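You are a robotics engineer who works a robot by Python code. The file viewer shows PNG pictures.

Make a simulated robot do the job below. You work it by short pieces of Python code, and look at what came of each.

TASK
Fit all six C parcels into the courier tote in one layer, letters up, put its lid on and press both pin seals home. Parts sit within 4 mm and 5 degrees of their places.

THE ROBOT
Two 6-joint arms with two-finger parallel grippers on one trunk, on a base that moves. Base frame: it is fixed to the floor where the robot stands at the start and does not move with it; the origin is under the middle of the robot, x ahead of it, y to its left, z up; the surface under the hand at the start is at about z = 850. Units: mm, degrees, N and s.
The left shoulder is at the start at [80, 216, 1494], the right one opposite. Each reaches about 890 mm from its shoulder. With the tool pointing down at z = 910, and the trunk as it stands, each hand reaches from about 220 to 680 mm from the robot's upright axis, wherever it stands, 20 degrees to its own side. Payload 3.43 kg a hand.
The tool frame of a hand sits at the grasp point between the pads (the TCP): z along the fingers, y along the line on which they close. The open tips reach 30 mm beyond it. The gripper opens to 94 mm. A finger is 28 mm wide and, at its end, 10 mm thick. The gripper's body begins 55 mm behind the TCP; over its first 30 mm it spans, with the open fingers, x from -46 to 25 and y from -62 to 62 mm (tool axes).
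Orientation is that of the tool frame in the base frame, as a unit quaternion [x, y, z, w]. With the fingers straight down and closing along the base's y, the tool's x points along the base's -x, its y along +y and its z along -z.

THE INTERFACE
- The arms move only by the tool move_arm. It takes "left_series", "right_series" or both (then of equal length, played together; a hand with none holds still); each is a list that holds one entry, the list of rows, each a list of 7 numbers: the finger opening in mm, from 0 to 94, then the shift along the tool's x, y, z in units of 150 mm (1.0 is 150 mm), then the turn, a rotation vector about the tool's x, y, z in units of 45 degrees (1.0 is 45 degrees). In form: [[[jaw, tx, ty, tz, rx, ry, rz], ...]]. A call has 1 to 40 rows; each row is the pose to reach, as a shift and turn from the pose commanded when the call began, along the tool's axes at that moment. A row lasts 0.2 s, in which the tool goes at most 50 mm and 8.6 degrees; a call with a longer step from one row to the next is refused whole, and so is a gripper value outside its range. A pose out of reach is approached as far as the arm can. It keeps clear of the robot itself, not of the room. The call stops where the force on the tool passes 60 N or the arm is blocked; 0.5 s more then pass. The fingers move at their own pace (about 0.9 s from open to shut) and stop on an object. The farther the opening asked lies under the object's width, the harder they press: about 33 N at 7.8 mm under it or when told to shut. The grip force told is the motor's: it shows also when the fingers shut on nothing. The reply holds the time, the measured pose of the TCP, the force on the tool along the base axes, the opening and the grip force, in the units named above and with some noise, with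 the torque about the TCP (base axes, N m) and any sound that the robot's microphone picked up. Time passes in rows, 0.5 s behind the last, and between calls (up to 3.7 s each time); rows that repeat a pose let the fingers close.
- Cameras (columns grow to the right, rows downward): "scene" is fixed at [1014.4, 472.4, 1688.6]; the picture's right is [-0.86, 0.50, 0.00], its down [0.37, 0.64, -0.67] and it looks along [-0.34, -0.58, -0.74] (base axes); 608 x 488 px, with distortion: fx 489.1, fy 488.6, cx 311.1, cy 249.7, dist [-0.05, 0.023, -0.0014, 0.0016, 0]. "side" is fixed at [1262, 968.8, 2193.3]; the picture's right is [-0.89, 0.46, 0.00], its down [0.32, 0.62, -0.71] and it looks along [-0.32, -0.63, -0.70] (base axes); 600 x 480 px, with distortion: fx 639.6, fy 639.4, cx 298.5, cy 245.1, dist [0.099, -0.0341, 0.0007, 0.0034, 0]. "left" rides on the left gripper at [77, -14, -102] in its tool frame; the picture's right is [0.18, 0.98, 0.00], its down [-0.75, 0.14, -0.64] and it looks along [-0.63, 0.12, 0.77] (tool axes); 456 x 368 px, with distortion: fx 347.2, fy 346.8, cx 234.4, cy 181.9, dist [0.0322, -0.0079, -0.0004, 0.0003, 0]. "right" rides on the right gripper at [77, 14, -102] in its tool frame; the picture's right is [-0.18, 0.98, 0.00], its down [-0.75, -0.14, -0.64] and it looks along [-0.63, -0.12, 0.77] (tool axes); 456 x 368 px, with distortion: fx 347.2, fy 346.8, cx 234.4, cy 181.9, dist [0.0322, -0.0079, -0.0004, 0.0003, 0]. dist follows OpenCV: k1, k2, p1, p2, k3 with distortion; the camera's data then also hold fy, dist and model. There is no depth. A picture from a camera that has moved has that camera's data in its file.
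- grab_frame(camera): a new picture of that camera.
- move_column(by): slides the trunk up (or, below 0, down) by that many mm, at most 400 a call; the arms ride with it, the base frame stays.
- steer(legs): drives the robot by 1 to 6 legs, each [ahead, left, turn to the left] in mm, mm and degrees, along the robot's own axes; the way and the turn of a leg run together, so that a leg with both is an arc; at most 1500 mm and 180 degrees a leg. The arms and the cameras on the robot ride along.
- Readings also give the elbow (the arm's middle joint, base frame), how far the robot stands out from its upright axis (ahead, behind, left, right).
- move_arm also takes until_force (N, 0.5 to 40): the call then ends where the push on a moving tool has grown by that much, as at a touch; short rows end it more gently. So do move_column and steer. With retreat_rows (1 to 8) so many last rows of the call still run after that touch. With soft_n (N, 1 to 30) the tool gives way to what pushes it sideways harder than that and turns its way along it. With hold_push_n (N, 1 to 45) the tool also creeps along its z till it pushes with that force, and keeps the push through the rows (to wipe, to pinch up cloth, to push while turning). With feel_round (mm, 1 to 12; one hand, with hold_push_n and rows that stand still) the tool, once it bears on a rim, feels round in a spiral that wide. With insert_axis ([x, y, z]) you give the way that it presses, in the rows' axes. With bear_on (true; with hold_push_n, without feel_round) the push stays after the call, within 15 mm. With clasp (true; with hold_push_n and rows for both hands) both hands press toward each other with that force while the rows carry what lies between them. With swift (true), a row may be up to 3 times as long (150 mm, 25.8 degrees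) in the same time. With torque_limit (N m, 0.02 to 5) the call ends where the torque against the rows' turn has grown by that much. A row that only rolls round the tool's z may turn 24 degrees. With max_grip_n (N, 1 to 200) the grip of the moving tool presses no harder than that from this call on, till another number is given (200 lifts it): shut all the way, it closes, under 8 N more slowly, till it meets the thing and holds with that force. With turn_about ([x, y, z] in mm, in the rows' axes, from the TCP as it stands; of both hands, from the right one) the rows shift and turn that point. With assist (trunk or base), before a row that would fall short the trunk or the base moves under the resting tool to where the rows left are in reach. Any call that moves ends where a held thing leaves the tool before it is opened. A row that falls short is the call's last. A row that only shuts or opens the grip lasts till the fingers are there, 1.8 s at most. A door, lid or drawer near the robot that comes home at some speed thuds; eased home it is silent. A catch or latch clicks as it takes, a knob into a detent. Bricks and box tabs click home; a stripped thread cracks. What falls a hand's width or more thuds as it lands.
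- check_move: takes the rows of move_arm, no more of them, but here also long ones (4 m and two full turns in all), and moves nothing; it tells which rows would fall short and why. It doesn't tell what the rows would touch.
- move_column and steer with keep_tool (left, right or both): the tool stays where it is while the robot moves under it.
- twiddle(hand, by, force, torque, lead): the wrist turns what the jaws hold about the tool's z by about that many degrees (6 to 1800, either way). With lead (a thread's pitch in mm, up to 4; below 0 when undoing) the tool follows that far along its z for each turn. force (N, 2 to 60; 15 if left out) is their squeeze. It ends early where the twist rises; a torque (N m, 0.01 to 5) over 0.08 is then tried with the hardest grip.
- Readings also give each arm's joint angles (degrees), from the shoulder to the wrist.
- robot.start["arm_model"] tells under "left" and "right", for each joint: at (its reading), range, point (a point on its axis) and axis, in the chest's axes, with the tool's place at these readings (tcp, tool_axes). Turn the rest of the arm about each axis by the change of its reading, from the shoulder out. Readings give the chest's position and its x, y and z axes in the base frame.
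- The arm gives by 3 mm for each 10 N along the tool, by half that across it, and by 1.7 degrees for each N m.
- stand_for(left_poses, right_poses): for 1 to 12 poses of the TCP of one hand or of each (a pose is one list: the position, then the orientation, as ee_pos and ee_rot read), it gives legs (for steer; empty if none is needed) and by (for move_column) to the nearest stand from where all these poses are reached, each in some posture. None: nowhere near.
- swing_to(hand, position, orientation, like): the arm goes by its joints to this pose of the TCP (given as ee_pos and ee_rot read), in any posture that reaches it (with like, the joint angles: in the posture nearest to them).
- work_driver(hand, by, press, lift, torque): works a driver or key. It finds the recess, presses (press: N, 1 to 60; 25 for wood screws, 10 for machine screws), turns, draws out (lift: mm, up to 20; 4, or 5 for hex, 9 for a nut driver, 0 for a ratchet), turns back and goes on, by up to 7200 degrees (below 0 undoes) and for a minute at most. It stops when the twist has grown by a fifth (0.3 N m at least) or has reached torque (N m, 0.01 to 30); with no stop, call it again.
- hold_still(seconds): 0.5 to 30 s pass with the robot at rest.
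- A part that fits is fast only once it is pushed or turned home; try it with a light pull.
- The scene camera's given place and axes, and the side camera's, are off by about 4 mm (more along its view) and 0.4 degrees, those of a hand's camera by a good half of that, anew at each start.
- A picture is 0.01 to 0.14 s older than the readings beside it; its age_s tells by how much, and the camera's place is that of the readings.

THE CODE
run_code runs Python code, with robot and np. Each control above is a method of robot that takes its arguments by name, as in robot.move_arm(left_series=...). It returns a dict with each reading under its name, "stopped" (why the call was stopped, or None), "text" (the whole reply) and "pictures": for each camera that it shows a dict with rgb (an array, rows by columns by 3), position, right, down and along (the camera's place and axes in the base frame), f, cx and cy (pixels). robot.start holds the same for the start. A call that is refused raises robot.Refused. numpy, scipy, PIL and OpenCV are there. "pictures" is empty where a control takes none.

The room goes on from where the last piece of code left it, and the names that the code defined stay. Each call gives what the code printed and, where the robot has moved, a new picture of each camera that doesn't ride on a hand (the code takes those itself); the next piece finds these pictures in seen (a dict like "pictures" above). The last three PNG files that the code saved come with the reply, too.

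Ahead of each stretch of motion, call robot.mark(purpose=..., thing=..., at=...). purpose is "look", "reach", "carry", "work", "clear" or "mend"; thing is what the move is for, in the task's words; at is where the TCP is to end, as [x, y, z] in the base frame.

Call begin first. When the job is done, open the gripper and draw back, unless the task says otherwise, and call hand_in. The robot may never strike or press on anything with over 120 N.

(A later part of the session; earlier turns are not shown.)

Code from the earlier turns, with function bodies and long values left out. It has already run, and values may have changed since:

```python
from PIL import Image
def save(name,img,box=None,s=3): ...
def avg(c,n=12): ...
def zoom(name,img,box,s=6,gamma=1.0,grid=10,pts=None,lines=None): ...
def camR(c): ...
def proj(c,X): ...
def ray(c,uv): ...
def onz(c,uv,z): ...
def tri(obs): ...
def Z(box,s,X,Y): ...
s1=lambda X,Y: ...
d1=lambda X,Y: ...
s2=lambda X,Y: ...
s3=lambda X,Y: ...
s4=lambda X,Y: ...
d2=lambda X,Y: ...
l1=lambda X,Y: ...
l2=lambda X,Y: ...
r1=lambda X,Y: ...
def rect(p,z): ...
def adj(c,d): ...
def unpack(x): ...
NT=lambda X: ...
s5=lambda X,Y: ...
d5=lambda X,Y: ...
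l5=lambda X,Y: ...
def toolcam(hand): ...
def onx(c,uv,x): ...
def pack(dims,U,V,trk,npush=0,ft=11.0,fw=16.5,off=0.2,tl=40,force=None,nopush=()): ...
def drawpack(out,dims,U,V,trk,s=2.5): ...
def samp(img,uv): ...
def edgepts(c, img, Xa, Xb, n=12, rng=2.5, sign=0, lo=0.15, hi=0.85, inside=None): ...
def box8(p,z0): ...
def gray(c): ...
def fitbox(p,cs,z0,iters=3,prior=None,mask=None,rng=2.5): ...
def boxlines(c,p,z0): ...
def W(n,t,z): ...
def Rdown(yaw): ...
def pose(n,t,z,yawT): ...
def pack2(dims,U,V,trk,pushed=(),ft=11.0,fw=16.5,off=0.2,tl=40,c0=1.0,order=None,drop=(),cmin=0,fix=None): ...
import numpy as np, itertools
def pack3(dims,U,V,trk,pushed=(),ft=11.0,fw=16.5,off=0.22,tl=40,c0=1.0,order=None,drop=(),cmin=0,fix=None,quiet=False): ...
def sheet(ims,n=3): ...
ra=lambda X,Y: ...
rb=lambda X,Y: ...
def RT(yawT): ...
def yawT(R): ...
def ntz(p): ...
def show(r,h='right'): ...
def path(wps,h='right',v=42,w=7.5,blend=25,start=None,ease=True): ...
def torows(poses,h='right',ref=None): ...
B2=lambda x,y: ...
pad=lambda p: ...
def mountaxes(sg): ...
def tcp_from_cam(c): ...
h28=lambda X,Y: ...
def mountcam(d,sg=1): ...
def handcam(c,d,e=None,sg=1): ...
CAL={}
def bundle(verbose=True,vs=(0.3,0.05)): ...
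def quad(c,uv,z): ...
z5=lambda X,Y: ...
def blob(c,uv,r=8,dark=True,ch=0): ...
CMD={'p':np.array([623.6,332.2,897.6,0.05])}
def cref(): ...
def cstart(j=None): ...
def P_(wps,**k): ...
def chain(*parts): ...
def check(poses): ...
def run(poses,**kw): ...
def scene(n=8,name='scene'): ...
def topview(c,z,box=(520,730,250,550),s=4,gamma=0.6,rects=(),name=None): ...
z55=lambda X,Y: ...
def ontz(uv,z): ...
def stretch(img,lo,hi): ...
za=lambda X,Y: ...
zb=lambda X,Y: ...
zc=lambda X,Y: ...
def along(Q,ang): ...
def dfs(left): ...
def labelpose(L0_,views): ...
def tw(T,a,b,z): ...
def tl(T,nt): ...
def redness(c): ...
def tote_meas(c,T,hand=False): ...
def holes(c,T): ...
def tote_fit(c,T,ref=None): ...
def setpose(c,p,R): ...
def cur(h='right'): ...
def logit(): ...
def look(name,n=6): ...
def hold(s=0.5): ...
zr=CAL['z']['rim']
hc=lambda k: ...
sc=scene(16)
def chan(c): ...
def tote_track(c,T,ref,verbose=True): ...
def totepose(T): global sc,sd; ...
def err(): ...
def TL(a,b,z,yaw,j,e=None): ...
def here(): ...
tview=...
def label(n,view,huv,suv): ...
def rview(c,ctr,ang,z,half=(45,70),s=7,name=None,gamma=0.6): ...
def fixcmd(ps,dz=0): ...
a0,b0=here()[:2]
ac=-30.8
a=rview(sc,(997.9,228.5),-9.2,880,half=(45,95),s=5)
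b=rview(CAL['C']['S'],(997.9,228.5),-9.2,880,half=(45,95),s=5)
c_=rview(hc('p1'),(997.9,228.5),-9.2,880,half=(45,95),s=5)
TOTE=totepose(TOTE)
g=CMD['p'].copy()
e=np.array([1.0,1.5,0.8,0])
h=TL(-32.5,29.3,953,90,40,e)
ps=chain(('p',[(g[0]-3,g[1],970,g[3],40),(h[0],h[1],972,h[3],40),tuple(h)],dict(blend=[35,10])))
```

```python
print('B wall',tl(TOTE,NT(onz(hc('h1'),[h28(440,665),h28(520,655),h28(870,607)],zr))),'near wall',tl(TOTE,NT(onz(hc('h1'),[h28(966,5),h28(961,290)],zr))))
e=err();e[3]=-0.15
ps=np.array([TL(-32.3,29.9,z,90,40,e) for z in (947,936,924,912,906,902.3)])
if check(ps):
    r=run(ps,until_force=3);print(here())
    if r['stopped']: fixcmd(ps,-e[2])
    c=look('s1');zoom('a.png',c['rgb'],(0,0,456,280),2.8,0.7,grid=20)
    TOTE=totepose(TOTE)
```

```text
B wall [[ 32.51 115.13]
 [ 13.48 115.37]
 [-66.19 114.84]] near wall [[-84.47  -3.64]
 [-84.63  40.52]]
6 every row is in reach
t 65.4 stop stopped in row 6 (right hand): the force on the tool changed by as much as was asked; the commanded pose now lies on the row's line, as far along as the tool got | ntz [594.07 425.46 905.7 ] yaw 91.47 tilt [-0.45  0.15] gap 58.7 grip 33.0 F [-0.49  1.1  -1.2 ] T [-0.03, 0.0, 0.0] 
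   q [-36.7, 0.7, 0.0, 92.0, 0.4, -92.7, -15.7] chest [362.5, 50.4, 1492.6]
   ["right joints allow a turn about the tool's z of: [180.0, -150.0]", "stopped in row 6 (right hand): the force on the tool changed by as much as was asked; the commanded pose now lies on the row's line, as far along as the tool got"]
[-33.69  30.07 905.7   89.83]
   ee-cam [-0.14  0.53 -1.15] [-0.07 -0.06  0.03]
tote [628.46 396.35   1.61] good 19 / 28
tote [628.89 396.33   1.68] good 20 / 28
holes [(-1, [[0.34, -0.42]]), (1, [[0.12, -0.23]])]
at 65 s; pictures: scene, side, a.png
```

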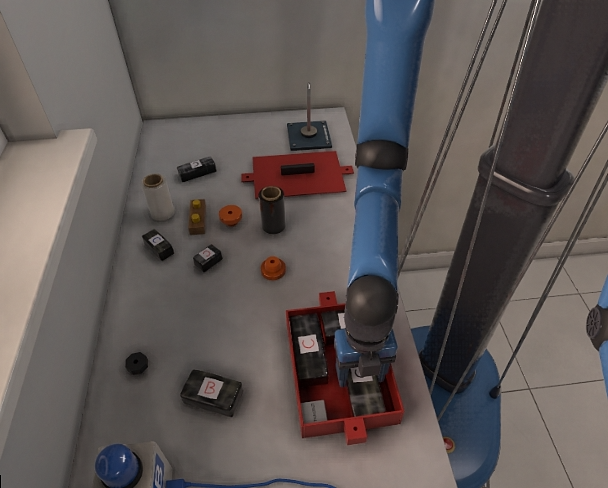

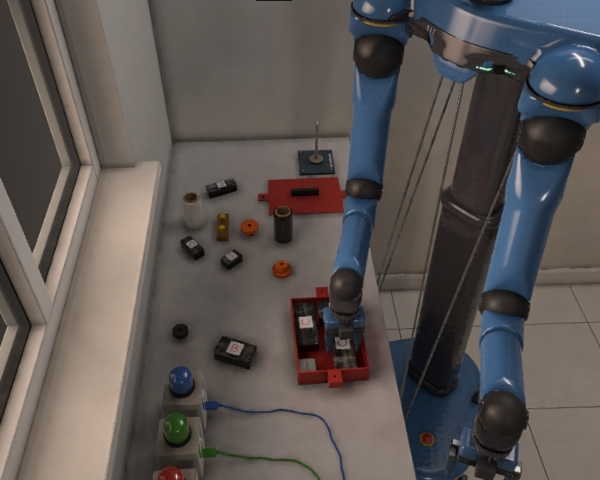

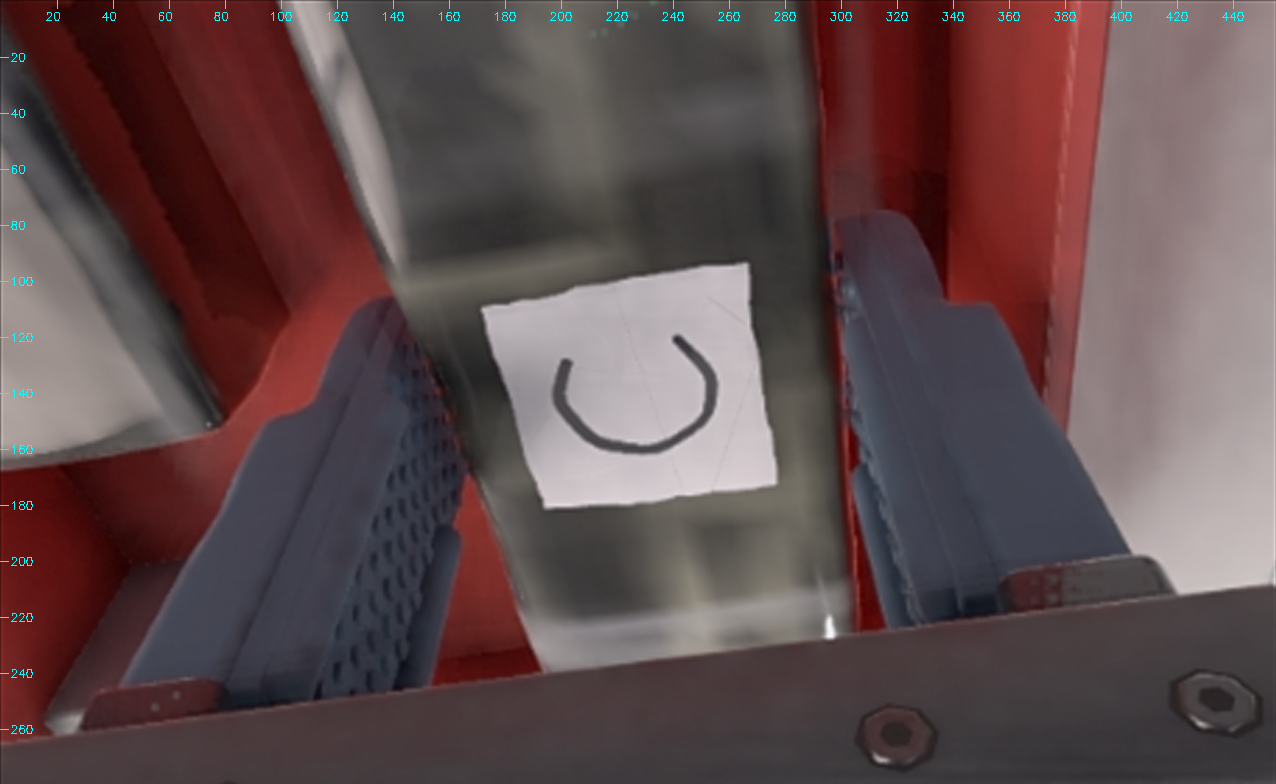

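```python
cp=hc('s1')
print('near wall in',tl(TOTE,NT(onz(cp,[h28(1070,5),h28(1047,380)],zr))),'out',tl(TOTE,NT(onz(cp,[h28(1107,5),h28(1069,425)],zr))))
print('near wall floor',tl(TOTE,NT(onz(cp,[h28(948,20),h28(947,290)],857.5))))
print('tracker top corner',tl(TOTE,NT(onz(cp,[h28(45,724)],895.3))),'bottom',tl(TOTE,NT(onz(cp,[h28(130,565)],857.5))),'B wall floor',tl(TOTE,NT(onz(cp,[h28(490,654)],857.5))))
print('P3 corner',tl(TOTE,NT(onz(cp,[h28(225,425),h28(20,30)],890))))
cp=hc('pp2');print('pp2 near wall',tl(TOTE,NT(onz(cp,[h28(5,138),h28(470,38)],zr))),'hole',tl(TOTE,NT(onz(cp,[h28(83,719)],zr))))
print(r['robot x, y, heading'],r['left_ee_pos'])
```

```text
near wall in [[-85.   -13.14]
 [-86.    30.05]] out [[-88.47 -12.45]
 [-89.26  37.64]]
near wall floor [[-83.93  -1.06]
 [-84.19  40.88]]
tracker top corner [[83.39 76.19]] bottom [[82.04 72.99]] B wall floor [[ 17.47 113.89]]
P3 corner [[ 25.55  24.6 ]
 [ 22.7  -27.81]]
pp2 near wall [[-82.55 -94.69]
 [-83.37 -47.4 ]] hole [[   0.82 -136.57]]
[360.7, 50.8, 15.4] [694.7, 607.5, 1030.5]
at 65 s; pictures: none, as the robot has not moved
```

```python
e=err();e[3]=-0.15;print(e)
a0,b0=here()[:2]
ps=np.array([TL(a0+.5,b0,903.8,90,40,e),TL(a0+.5,b0,903.8,90,63,e),TL(a0+.5,b0,903.8,90,63,e),TL(a0+1,b0,916,90,63,e),TL(a0+3,b0,930,90,63,e),TL(-12,35,933,90,30,e),TL(6,39,932,90,3,e),TL(11,39,925,90,3,e),TL(11,39,911,90,3,e),TL(10.5,39,899,90,3,e),
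 TL(6,39,898,90,3,e),TL(0,39,898,90,3,e),TL(-5,39,898,90,3,e),TL(-9,39,898,90,3,e),TL(-11,39,898,90,3,e)])
if check(ps):
    robot.mark(purpose='work',thing='C parcel (160 mm)',at=list(W(*ps[-1][:3])))
    r=run(ps);print(here())
    c=look('pp1');zoom('a.png',c['rgb'],(0,0,456,280),2.8,0.7,grid=20)
    TOTE=totepose(TOTE);tview(hc('pp1'),886,s=6,box=(-100,70,-40,120),name='b.png');tview(sc,886,name='c.png')
```

```text
[ 0.57  0.93 -0.4  -0.15]
15 every row is in reach
t 69.3 stop None | ntz [617.25 435.84 896.1 ] yaw 91.72 tilt [-0.19  0.12] gap 3.1 grip 0.0 F [ 0.8  -0.08 -0.3 ] T [0.0, -0.01, 0.0] 
   q [-33.9, 3.3, 0.0, 87.3, 0.2, -90.7, -18.8] chest [361.4, 50.8, 1493.3]
   ["right joints allow a turn about the tool's z of: [190.0, -150.0]"]
   err [ 1.33  1.76 -2.3 ] -0.05
[-10.22  39.81 896.1   90.1 ]
   ee-cam [-0.51 -1.53 -0.32] [ 0.06 -0.02 -0.08]
tote [628.53 396.35   1.65] good 19 / 28
tote [628.84 396.43   1.66] good 23 / 28
holes [(1, [[0.12, -0.23]])]
at 69 s; pictures: scene, side, a.png, b.png, c.png
```

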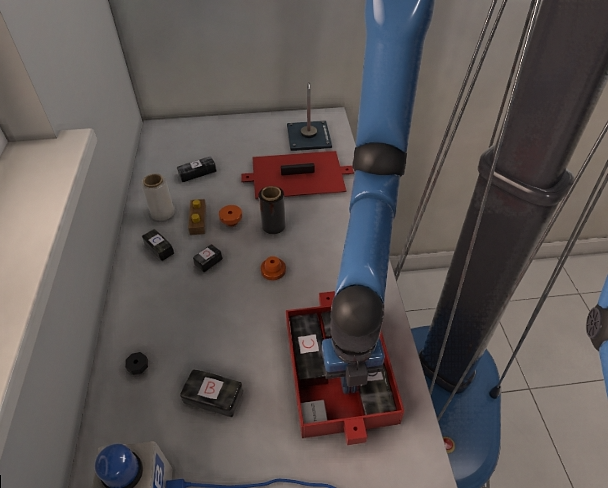

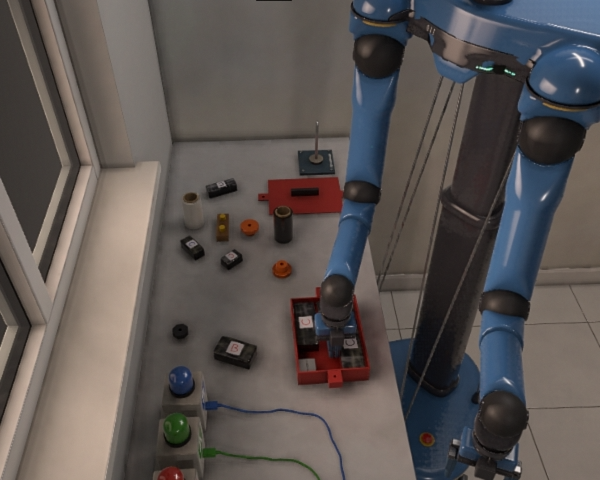

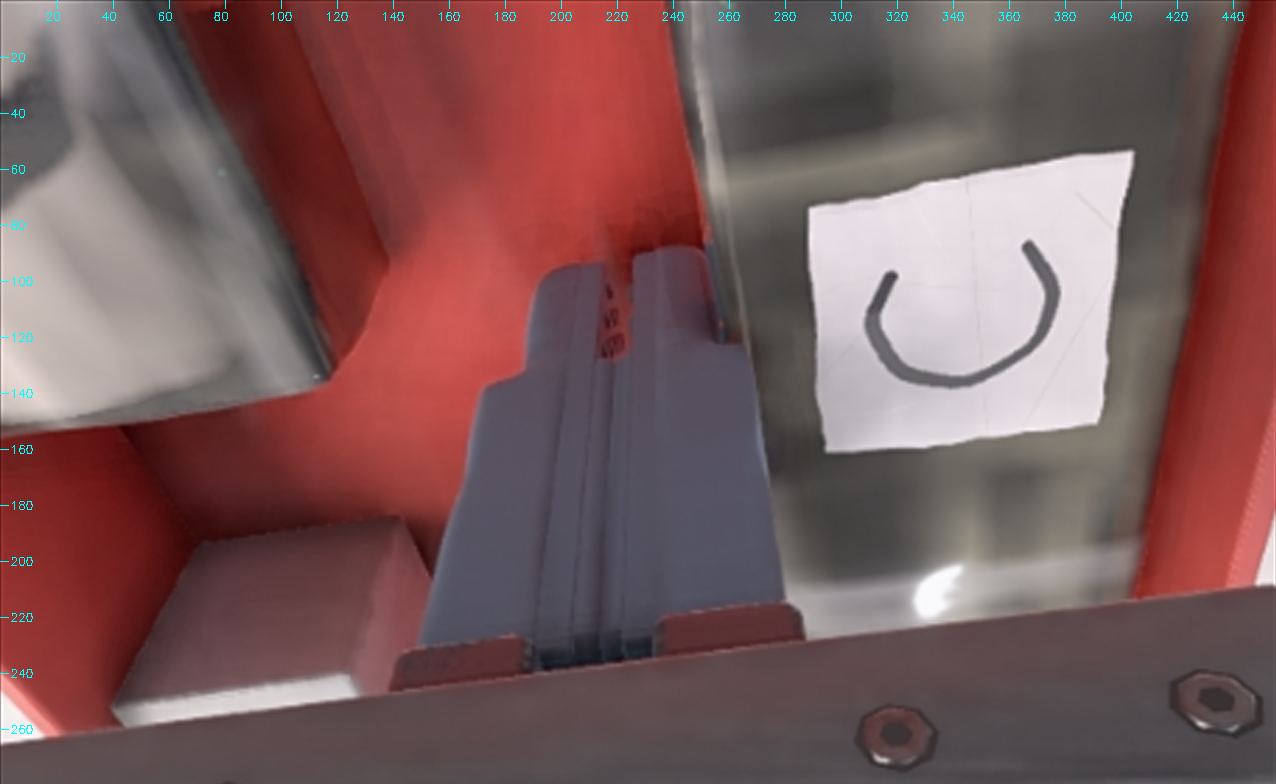

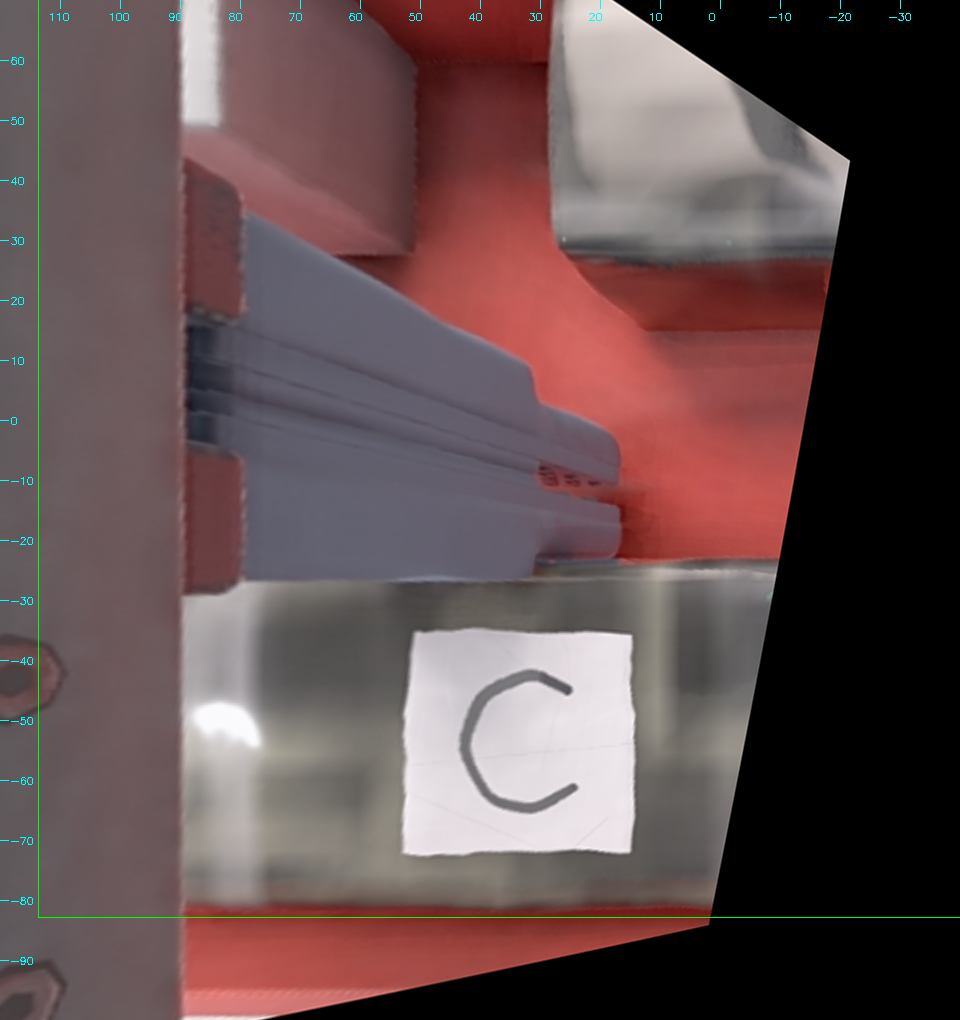

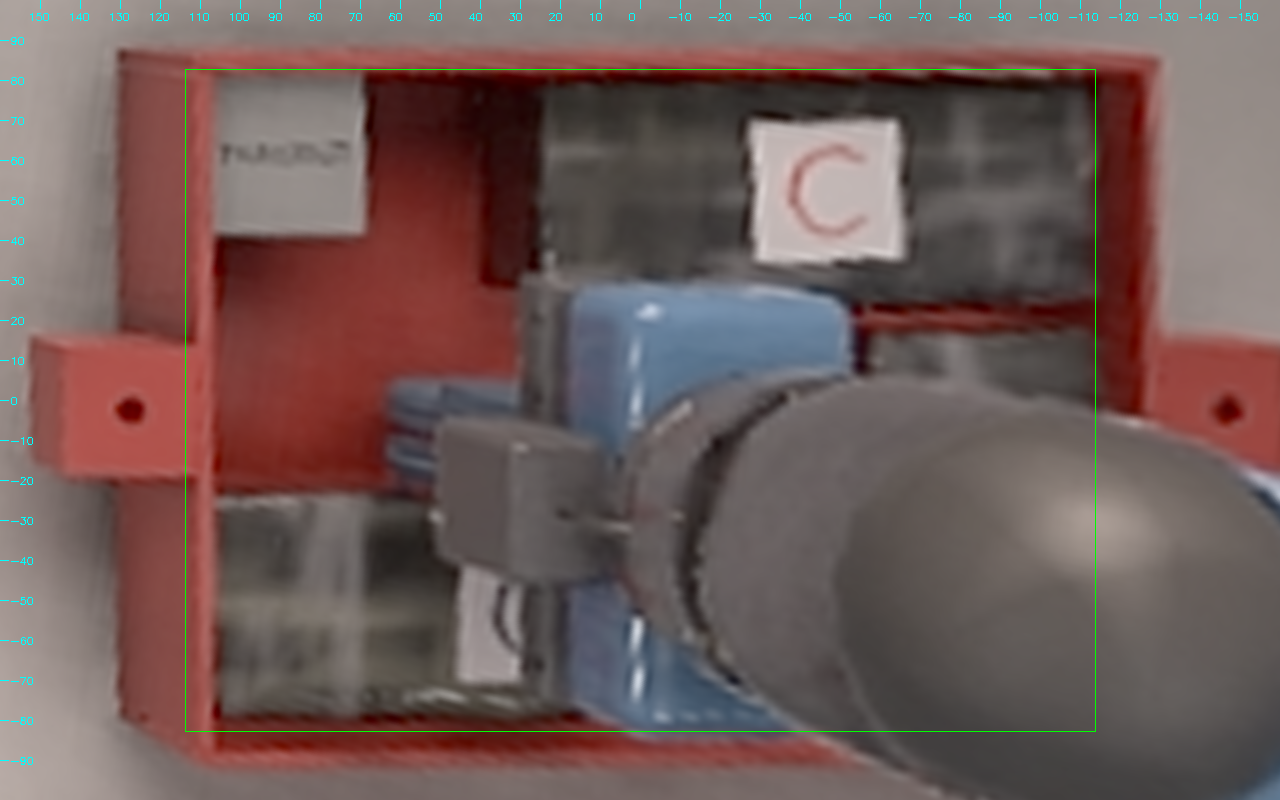

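```python
e=err();e[3]=0
ps=chain(('r',[TL(-11.6,39.8,896.5,90,3,e),TL(-12.6,39.8,896.5,90,3,e),TL(-12.6,39.8,896.5,90,3,e),TL(-8,39.8,903,90,3,e)]),('p',[tuple(TL(-7,39,968,90,3,e)),(960,8,985,37.5,94)],dict(blend=25)))
if check(ps):
    robot.mark(purpose='reach',thing='C parcel (78 mm)',at=list(W(960,8,985)))
    r=run(ps)
    c=look('p4');zoom('a.png',c['rgb'],(0,0,456,280),2.8,0.7,grid=20)
    TOTE=totepose(TOTE);tview(sc,889,name='b.png')
```

```text
20 every row is in reach
t 73.8 stop None | ntz [960.42   7.99 980.6 ] yaw 37.45 tilt [-0.02  0.26] gap 92.1 grip 0.1 F [ 0.42 -0.69 -1.1 ] T [0.01, 0.01, 0.03] 
   q [47.7, 16.8, 0.0, 85.0, 0.2, -101.9, -46.1] chest [361.2, 50.8, 1493.3]
   ["right joints allow a turn about the tool's z of: [210.0, -120.0]"]
   err [ 0.42 -0.01 -4.4 ] -0.05
   ee-cam [0.15 0.38 0.61] [ 0.1  -0.01  0.01]
tote [628.47 396.36   1.65] good 23 / 28
tote [628.94 396.37   1.71] good 27 / 28
holes [(-1, [[0.31, -0.41]]), (1, [[0.14, -0.23]])]
at 74 s; pictures: scene, side, a.png, b.png
```

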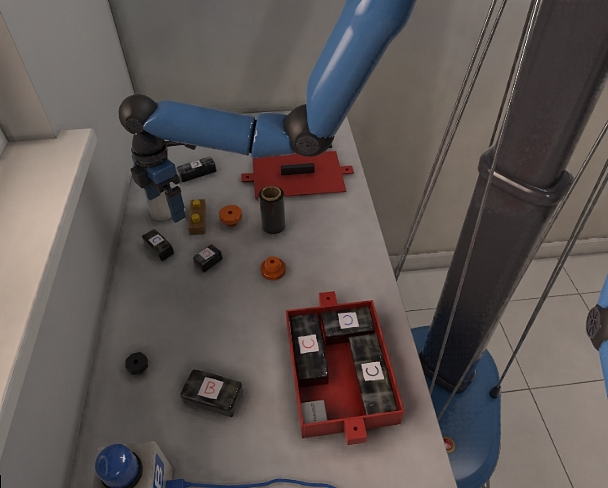

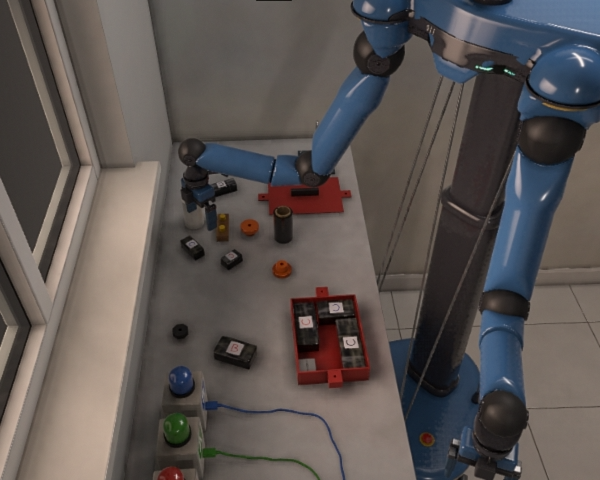

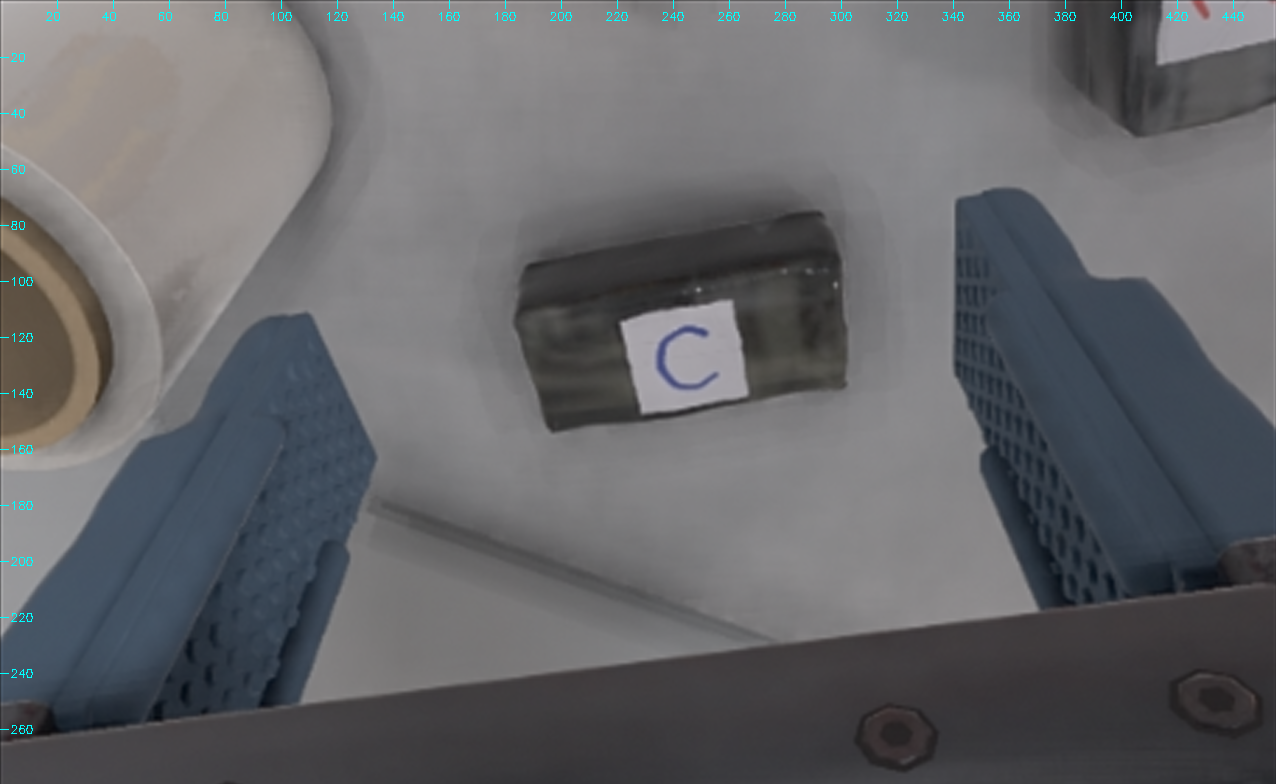

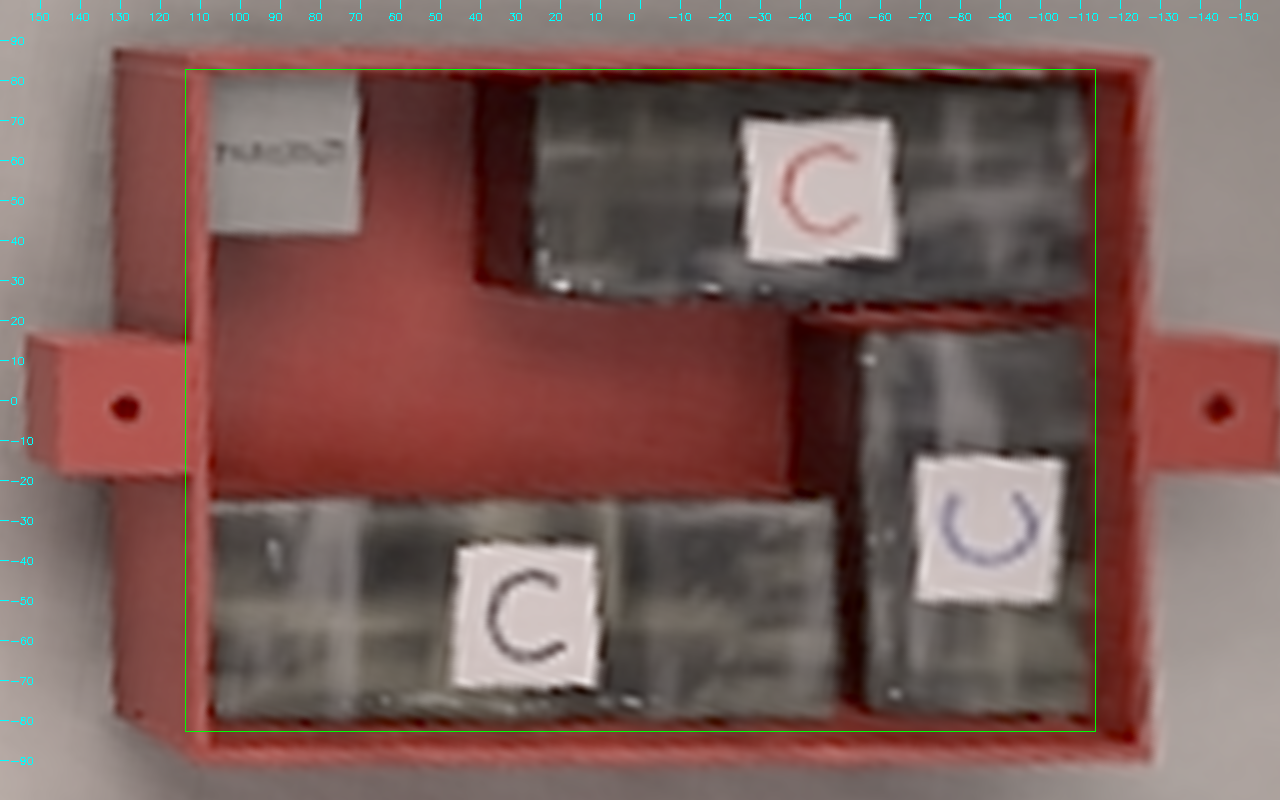

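```python
L4=label('4','p4',[h28(619,321),h28(733,299),h28(749,397),h28(641,415)],[zc(275,167),zc(352,240),zc(237,318),zc(158,240)])
print(ntz(L4.mean(0)));zl=L4[:,2].mean()
a=rview(hc('p4'),(997.5,36),37.5,zl-1.5,half=(55,40),s=8);b=rview(CAL['C']['S'],(997.5,36),37.5,zl-1.5,half=(55,40),s=8)
Image.fromarray(np.vstack([a,b])).save('a.png')
print('near bottom',tl(np.array([997.5,36,37.5]),NT(onz(hc('p4'),[h28(530,264),h28(670,236),h28(815,210)],851.5))))
```

```text
[994.79  19.09 881.1 ] [array([-0.2,  0.4]), array([0.1, 0. ])]
[978.34  39.94 880.55] [array([-0.2,  0.4]), array([0.1, 0. ])]
[999.25  56.97 879.77] [array([ 0.3, -0.5]), array([-0.2, -0.1])]
[1015.9    35.44  880.46] [array([ 0.1, -0.2]), array([-0.1, -0. ])]
[997.07  37.86 880.47]
near bottom [[-16.67 -34.55]
 [-17.53   1.63]
 [-17.52  37.56]]
at 74 s; pictures: a.png
```

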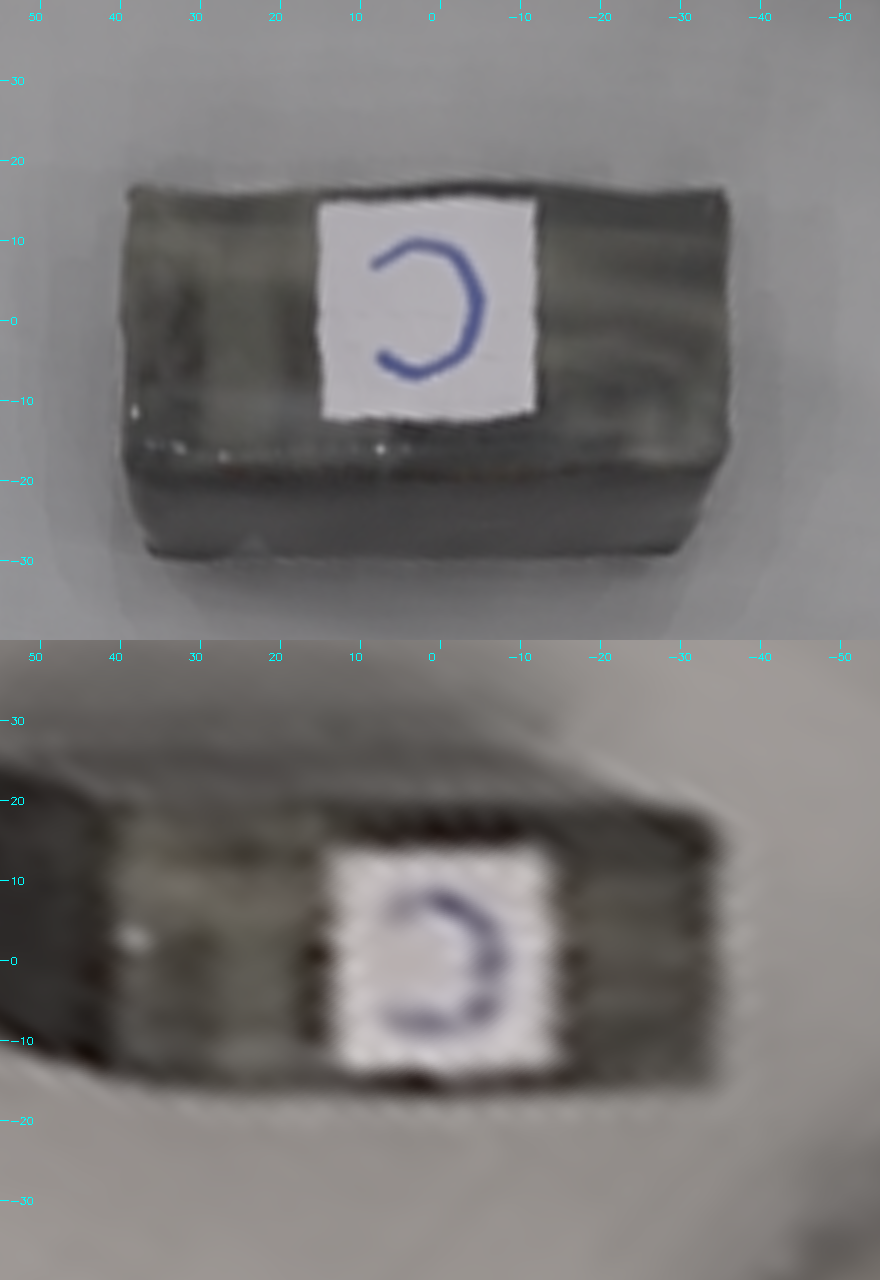

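```python
g=(996.7-1.5,37.5-0.4,899.3,37.7)
ps=chain(('p',[(g[0],g[1],942,g[3],94),(*g,94)],dict(blend=25,v=36)),('r',[[*g,60]]))
if check(ps):
    robot.mark(purpose='reach',thing='C parcel (78 mm)',at=list(W(996.7,37.5,895.5)))
    r=run(ps,max_grip_n=25)
    c=look('p4g');zoom('a.png',c['rgb'],(0,0,456,280),2.8,0.7,grid=20)
```

```text
6 every row is in reach
t 76.0 stop None | ntz [995.42  37.61 896.3 ] yaw 37.57 tilt [-0.16  0.04] gap 78.8 grip 22.7 F [-0.19 -0.3   0.3 ] T [0.01, -0.01, -0.01] 
   q [43.5, 23.8, 0.0, 59.0, 0.1, -83.0, -42.0] chest [361.3, 50.8, 1493.3]
   ["right joints allow a turn about the tool's z of: [210.0, -130.0]"]
   err [ 0.22  0.51 -3.  ] -0.13
   ee-cam [-1.16 -0.01 -1.32] [ 0.05  0.05 -0.09]
at 76 s; pictures: scene, side, a.png
```

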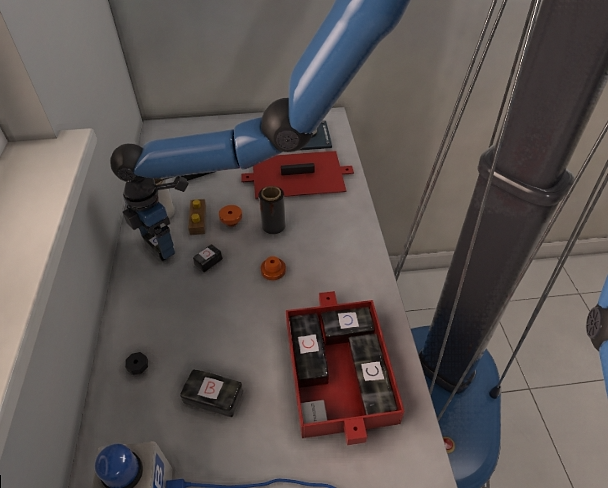

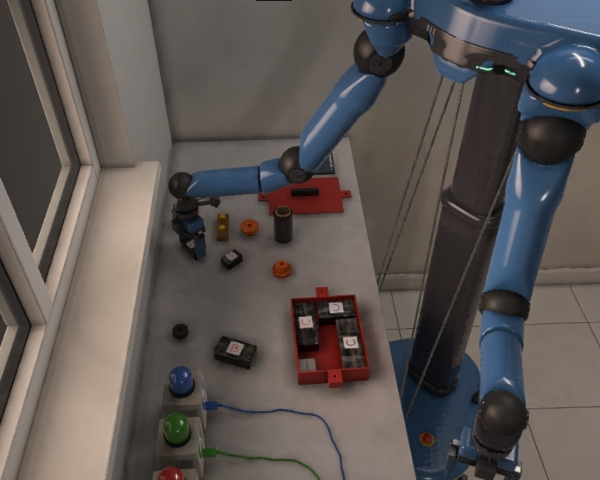

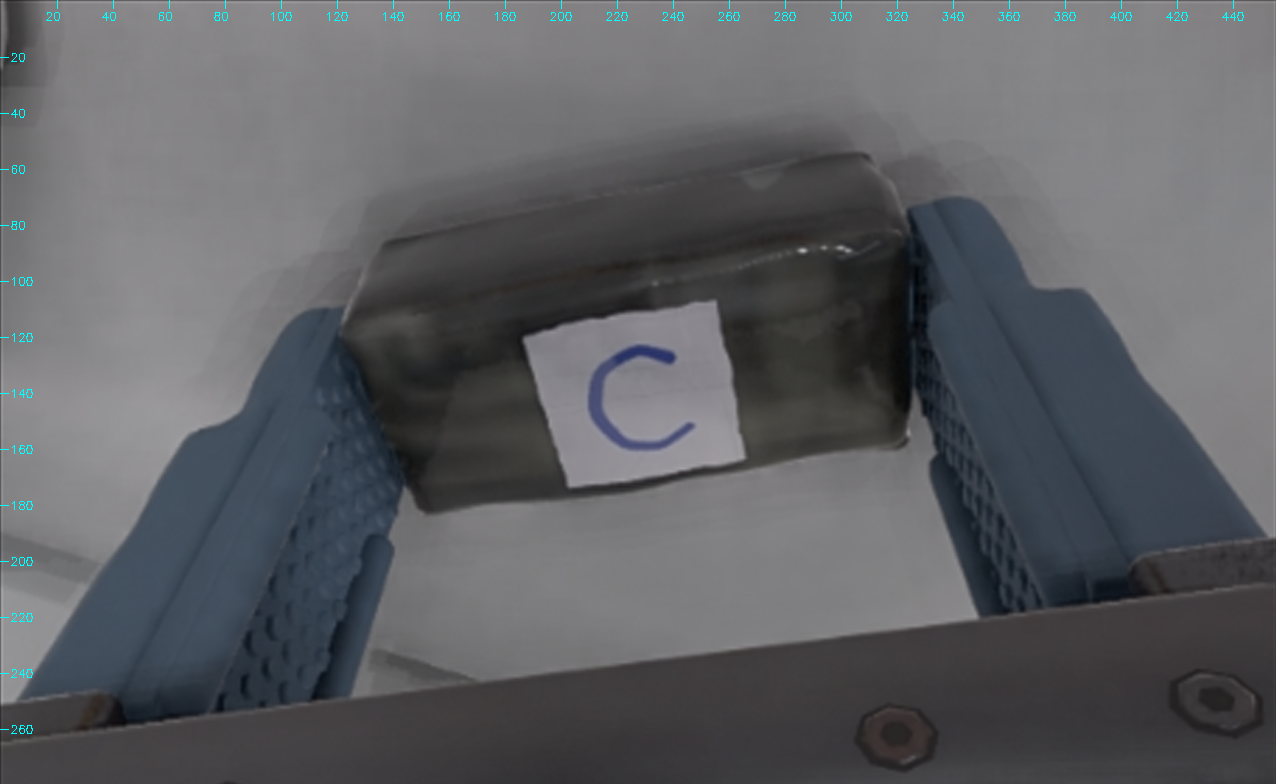

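```python
g=CMD['p'].copy();e=np.array([1.0,1.3,0.3,0])
h=TL(-0.7,0,943,0,60,e)
ps=chain(('p',[(g[0]-2,g[1]+2,972,g[3],60),(h[0],h[1],970,h[3],60),tuple(h)],dict(blend=[35,12])))
if check(ps):
    robot.mark(purpose='carry',thing='C parcel (78 mm)',at=list(W(h[0],h[1],902)))
    r=run(ps);print(here())
    c=look('h4');zoom('a.png',c['rgb'],(0,0,456,280),2.8,0.7,grid=20)
    tview(hc('h4'),889,s=6,box=(-60,100,-100,100),name='b.png')
```

```text
16 every row is in reach
t 79.8 stop None | ntz [626.63 396.91 941.7 ] yaw 1.42 tilt [-0.36  0.04] gap 78.8 grip 22.0 F [-0.71  0.12 -1.1 ] T [0.02, -0.02, -0.02] 
   q [-30.4, -2.2, 0.0, 101.6, 0.3, -99.5, 68.0] chest [361.4, 50.6, 1493.3]
   ["right joints allow a turn about the tool's z of: [100.0, -240.0]"]
   err [-0.28  1.86 -1.  ] -0.25
[ -1.96   0.6  941.7   -0.25]
   ee-cam [ 0.31  0.87 -1.01] [-0.05  0.13 -0.07]
at 80 s; pictures: scene, side, a.png, b.png
```

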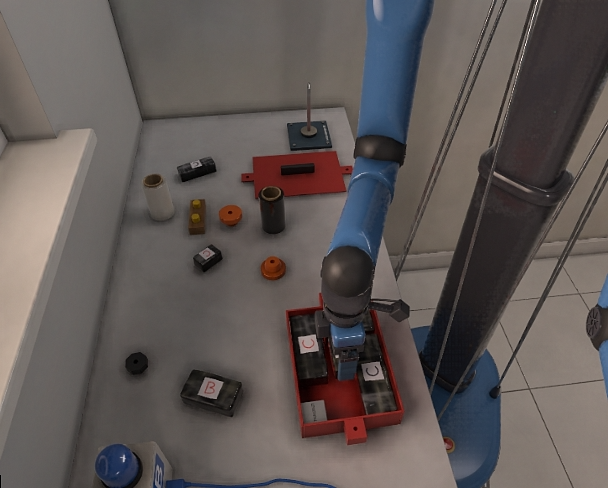

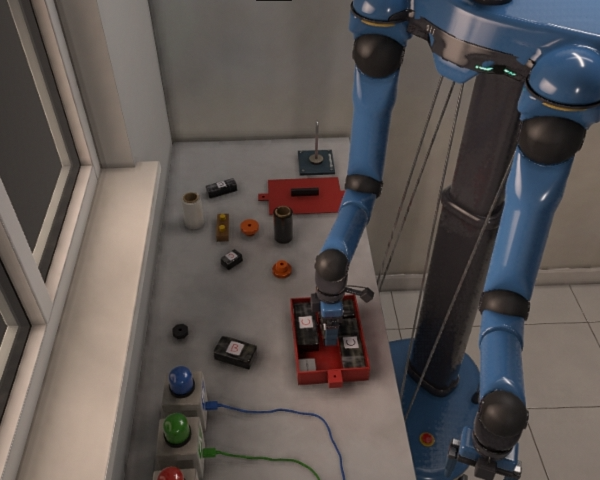

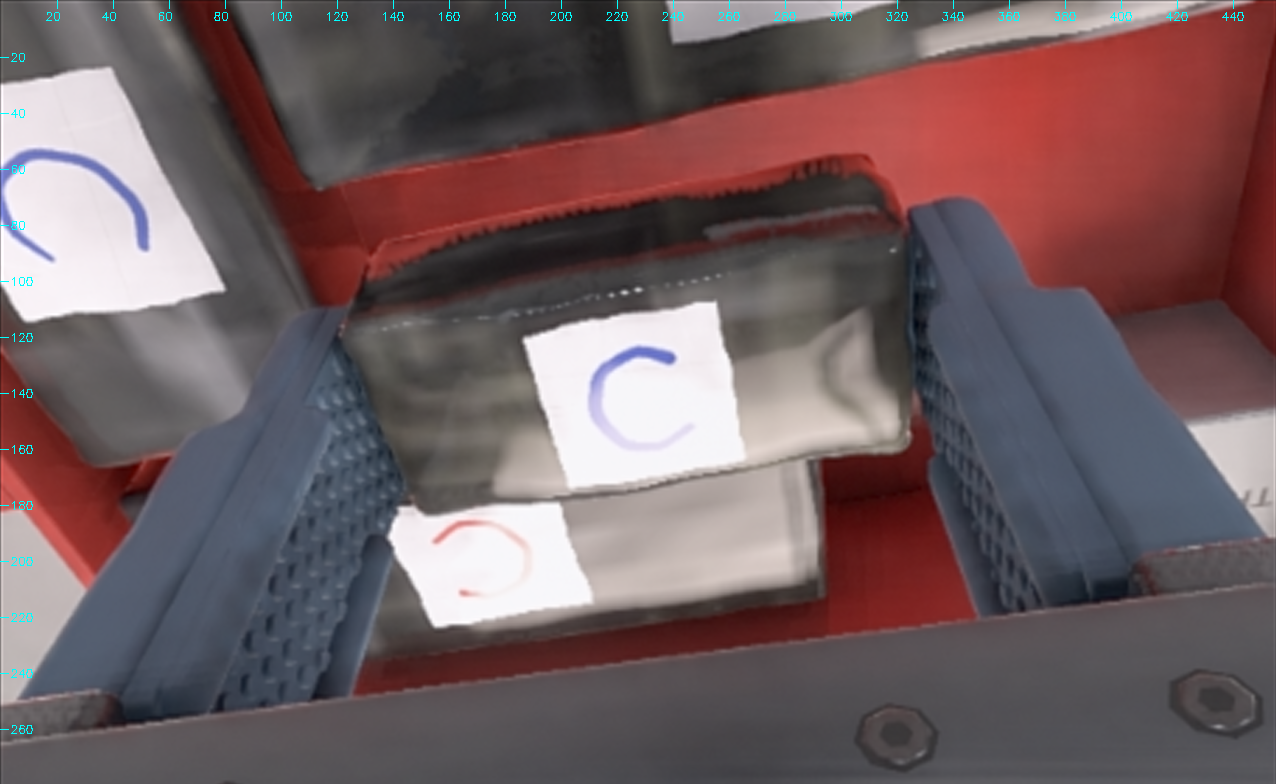

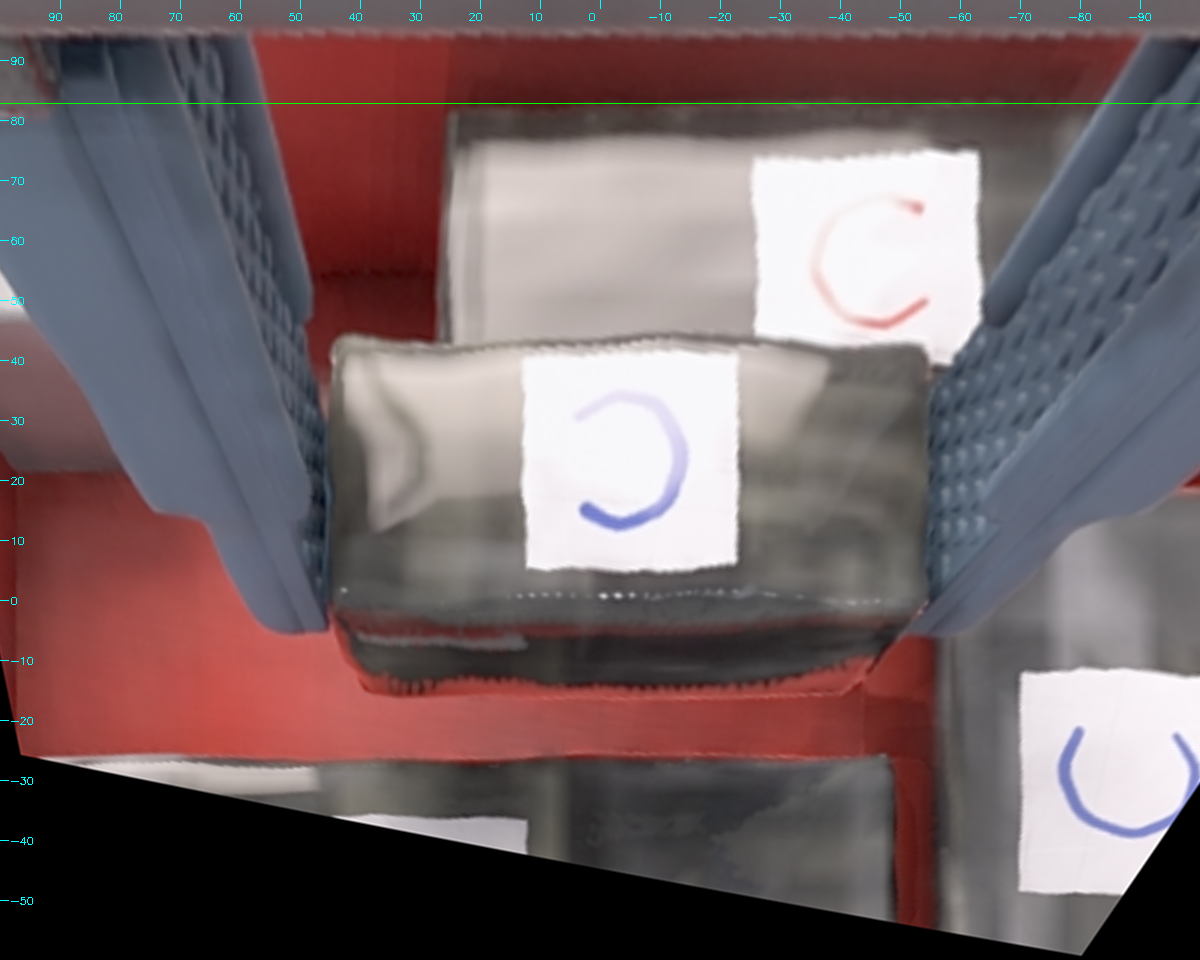

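```python
e=err();e[3]=-0.2
ps=np.array([TL(-0.6,0,z,0,60,e) for z in (936,925,914,906,901.3)])
if check(ps):
    r=run(ps,until_force=3);print(here())
    if r['stopped']: fixcmd(ps,-e[2])
    c=look('s4');zoom('a.png',c['rgb'],(0,0,456,280),2.8,0.7,grid=20)
```

```text
5 every row is in reach
t 82.3 stop stopped in row 5 (right hand): the force on the tool changed by as much as was asked; the commanded pose now lies on the row's line, as far along as the tool got | ntz [627.48 394.99 900.7 ] yaw 1.53 tilt [-0.39  0.15] gap 78.8 grip 21.8 F [-0.47 -0.43  0.9 ] T [0.03, -0.02, -0.03] 
   q [-29.9, -2.3, 0.0, 94.7, 0.3, -92.4, 67.5] chest [361.4, 50.9, 1493.3]
   ["right joints allow a turn about the tool's z of: [100.0, -240.0]", "stopped in row 5 (right hand): the force on the tool changed by as much as was asked; the commanded pose now lies on the row's line, as far along as the tool got"]
[ -1.17  -1.34 900.7   -0.14]
   ee-cam [1.8  1.02 1.03] [-0.08  0.11 -0.  ]
at 82 s; pictures: scene, side, a.png
```

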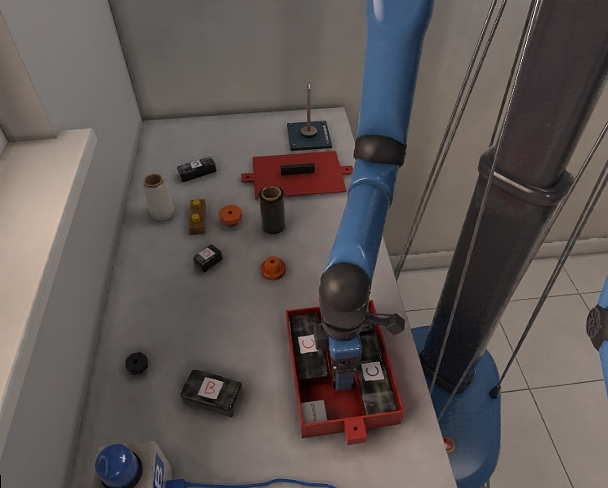

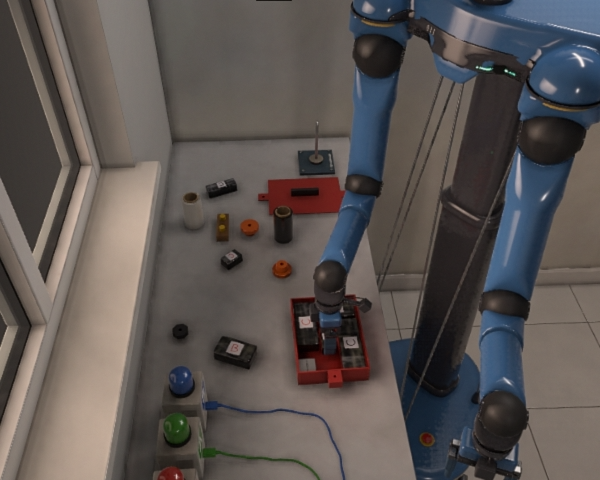

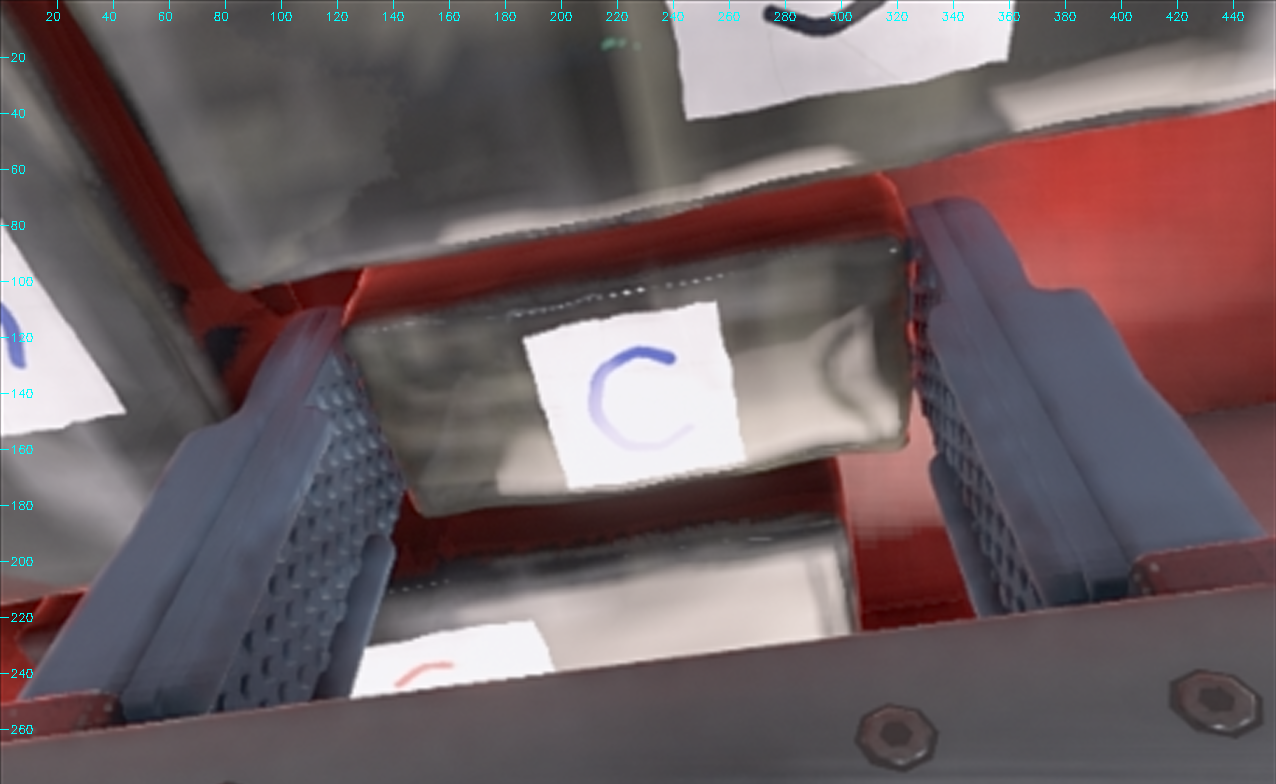

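```python
g=CMD['p'].copy();g[1]+=0.6
ps=chain(('r',[[*g,83.5]]*2),('p',[(g[0],g[1],968,g[3],83.5),(851,63,970,41.7,62)],dict(blend=25)))
if check(ps):
    robot.mark(purpose='reach',thing='C parcel (58 mm)',at=list(W(851,63,968)))
    r=run(ps)
    c=look('p5');zoom('a.png',c['rgb'],(0,0,456,280),2.8,0.7,grid=20)
    TOTE=totepose(TOTE);tview(sc,886,name='b.png')
```

```text
15 every row is in reach
t 86.4 stop None | ntz [849.71  64.05 969.6 ] yaw 41.73 tilt [-0.41  0.01] gap 61.9 grip 0.1 F [ 0.48 -0.34  0.  ] T [0.0, -0.02, -0.01] 
   q [41.0, -1.4, 0.0, 106.0, 0.1, -105.0, -43.7] chest [361.3, 51.0, 1493.3]
   ["right joints allow a turn about the tool's z of: [210.0, -120.0]"]
   err [-1.29  1.05 -0.4 ] 0.03
   ee-cam [-0.    0.66  0.6 ] [0.02 0.06 0.03]
tote [628.46 396.35   1.64] good 23 / 28
tote [628.95 396.38   1.73] good 26 / 28
holes [(-1, [[0.34, -0.4]]), (1, [[0.14, -0.22]])]
at 86 s; pictures: scene, side, a.png, b.png
```

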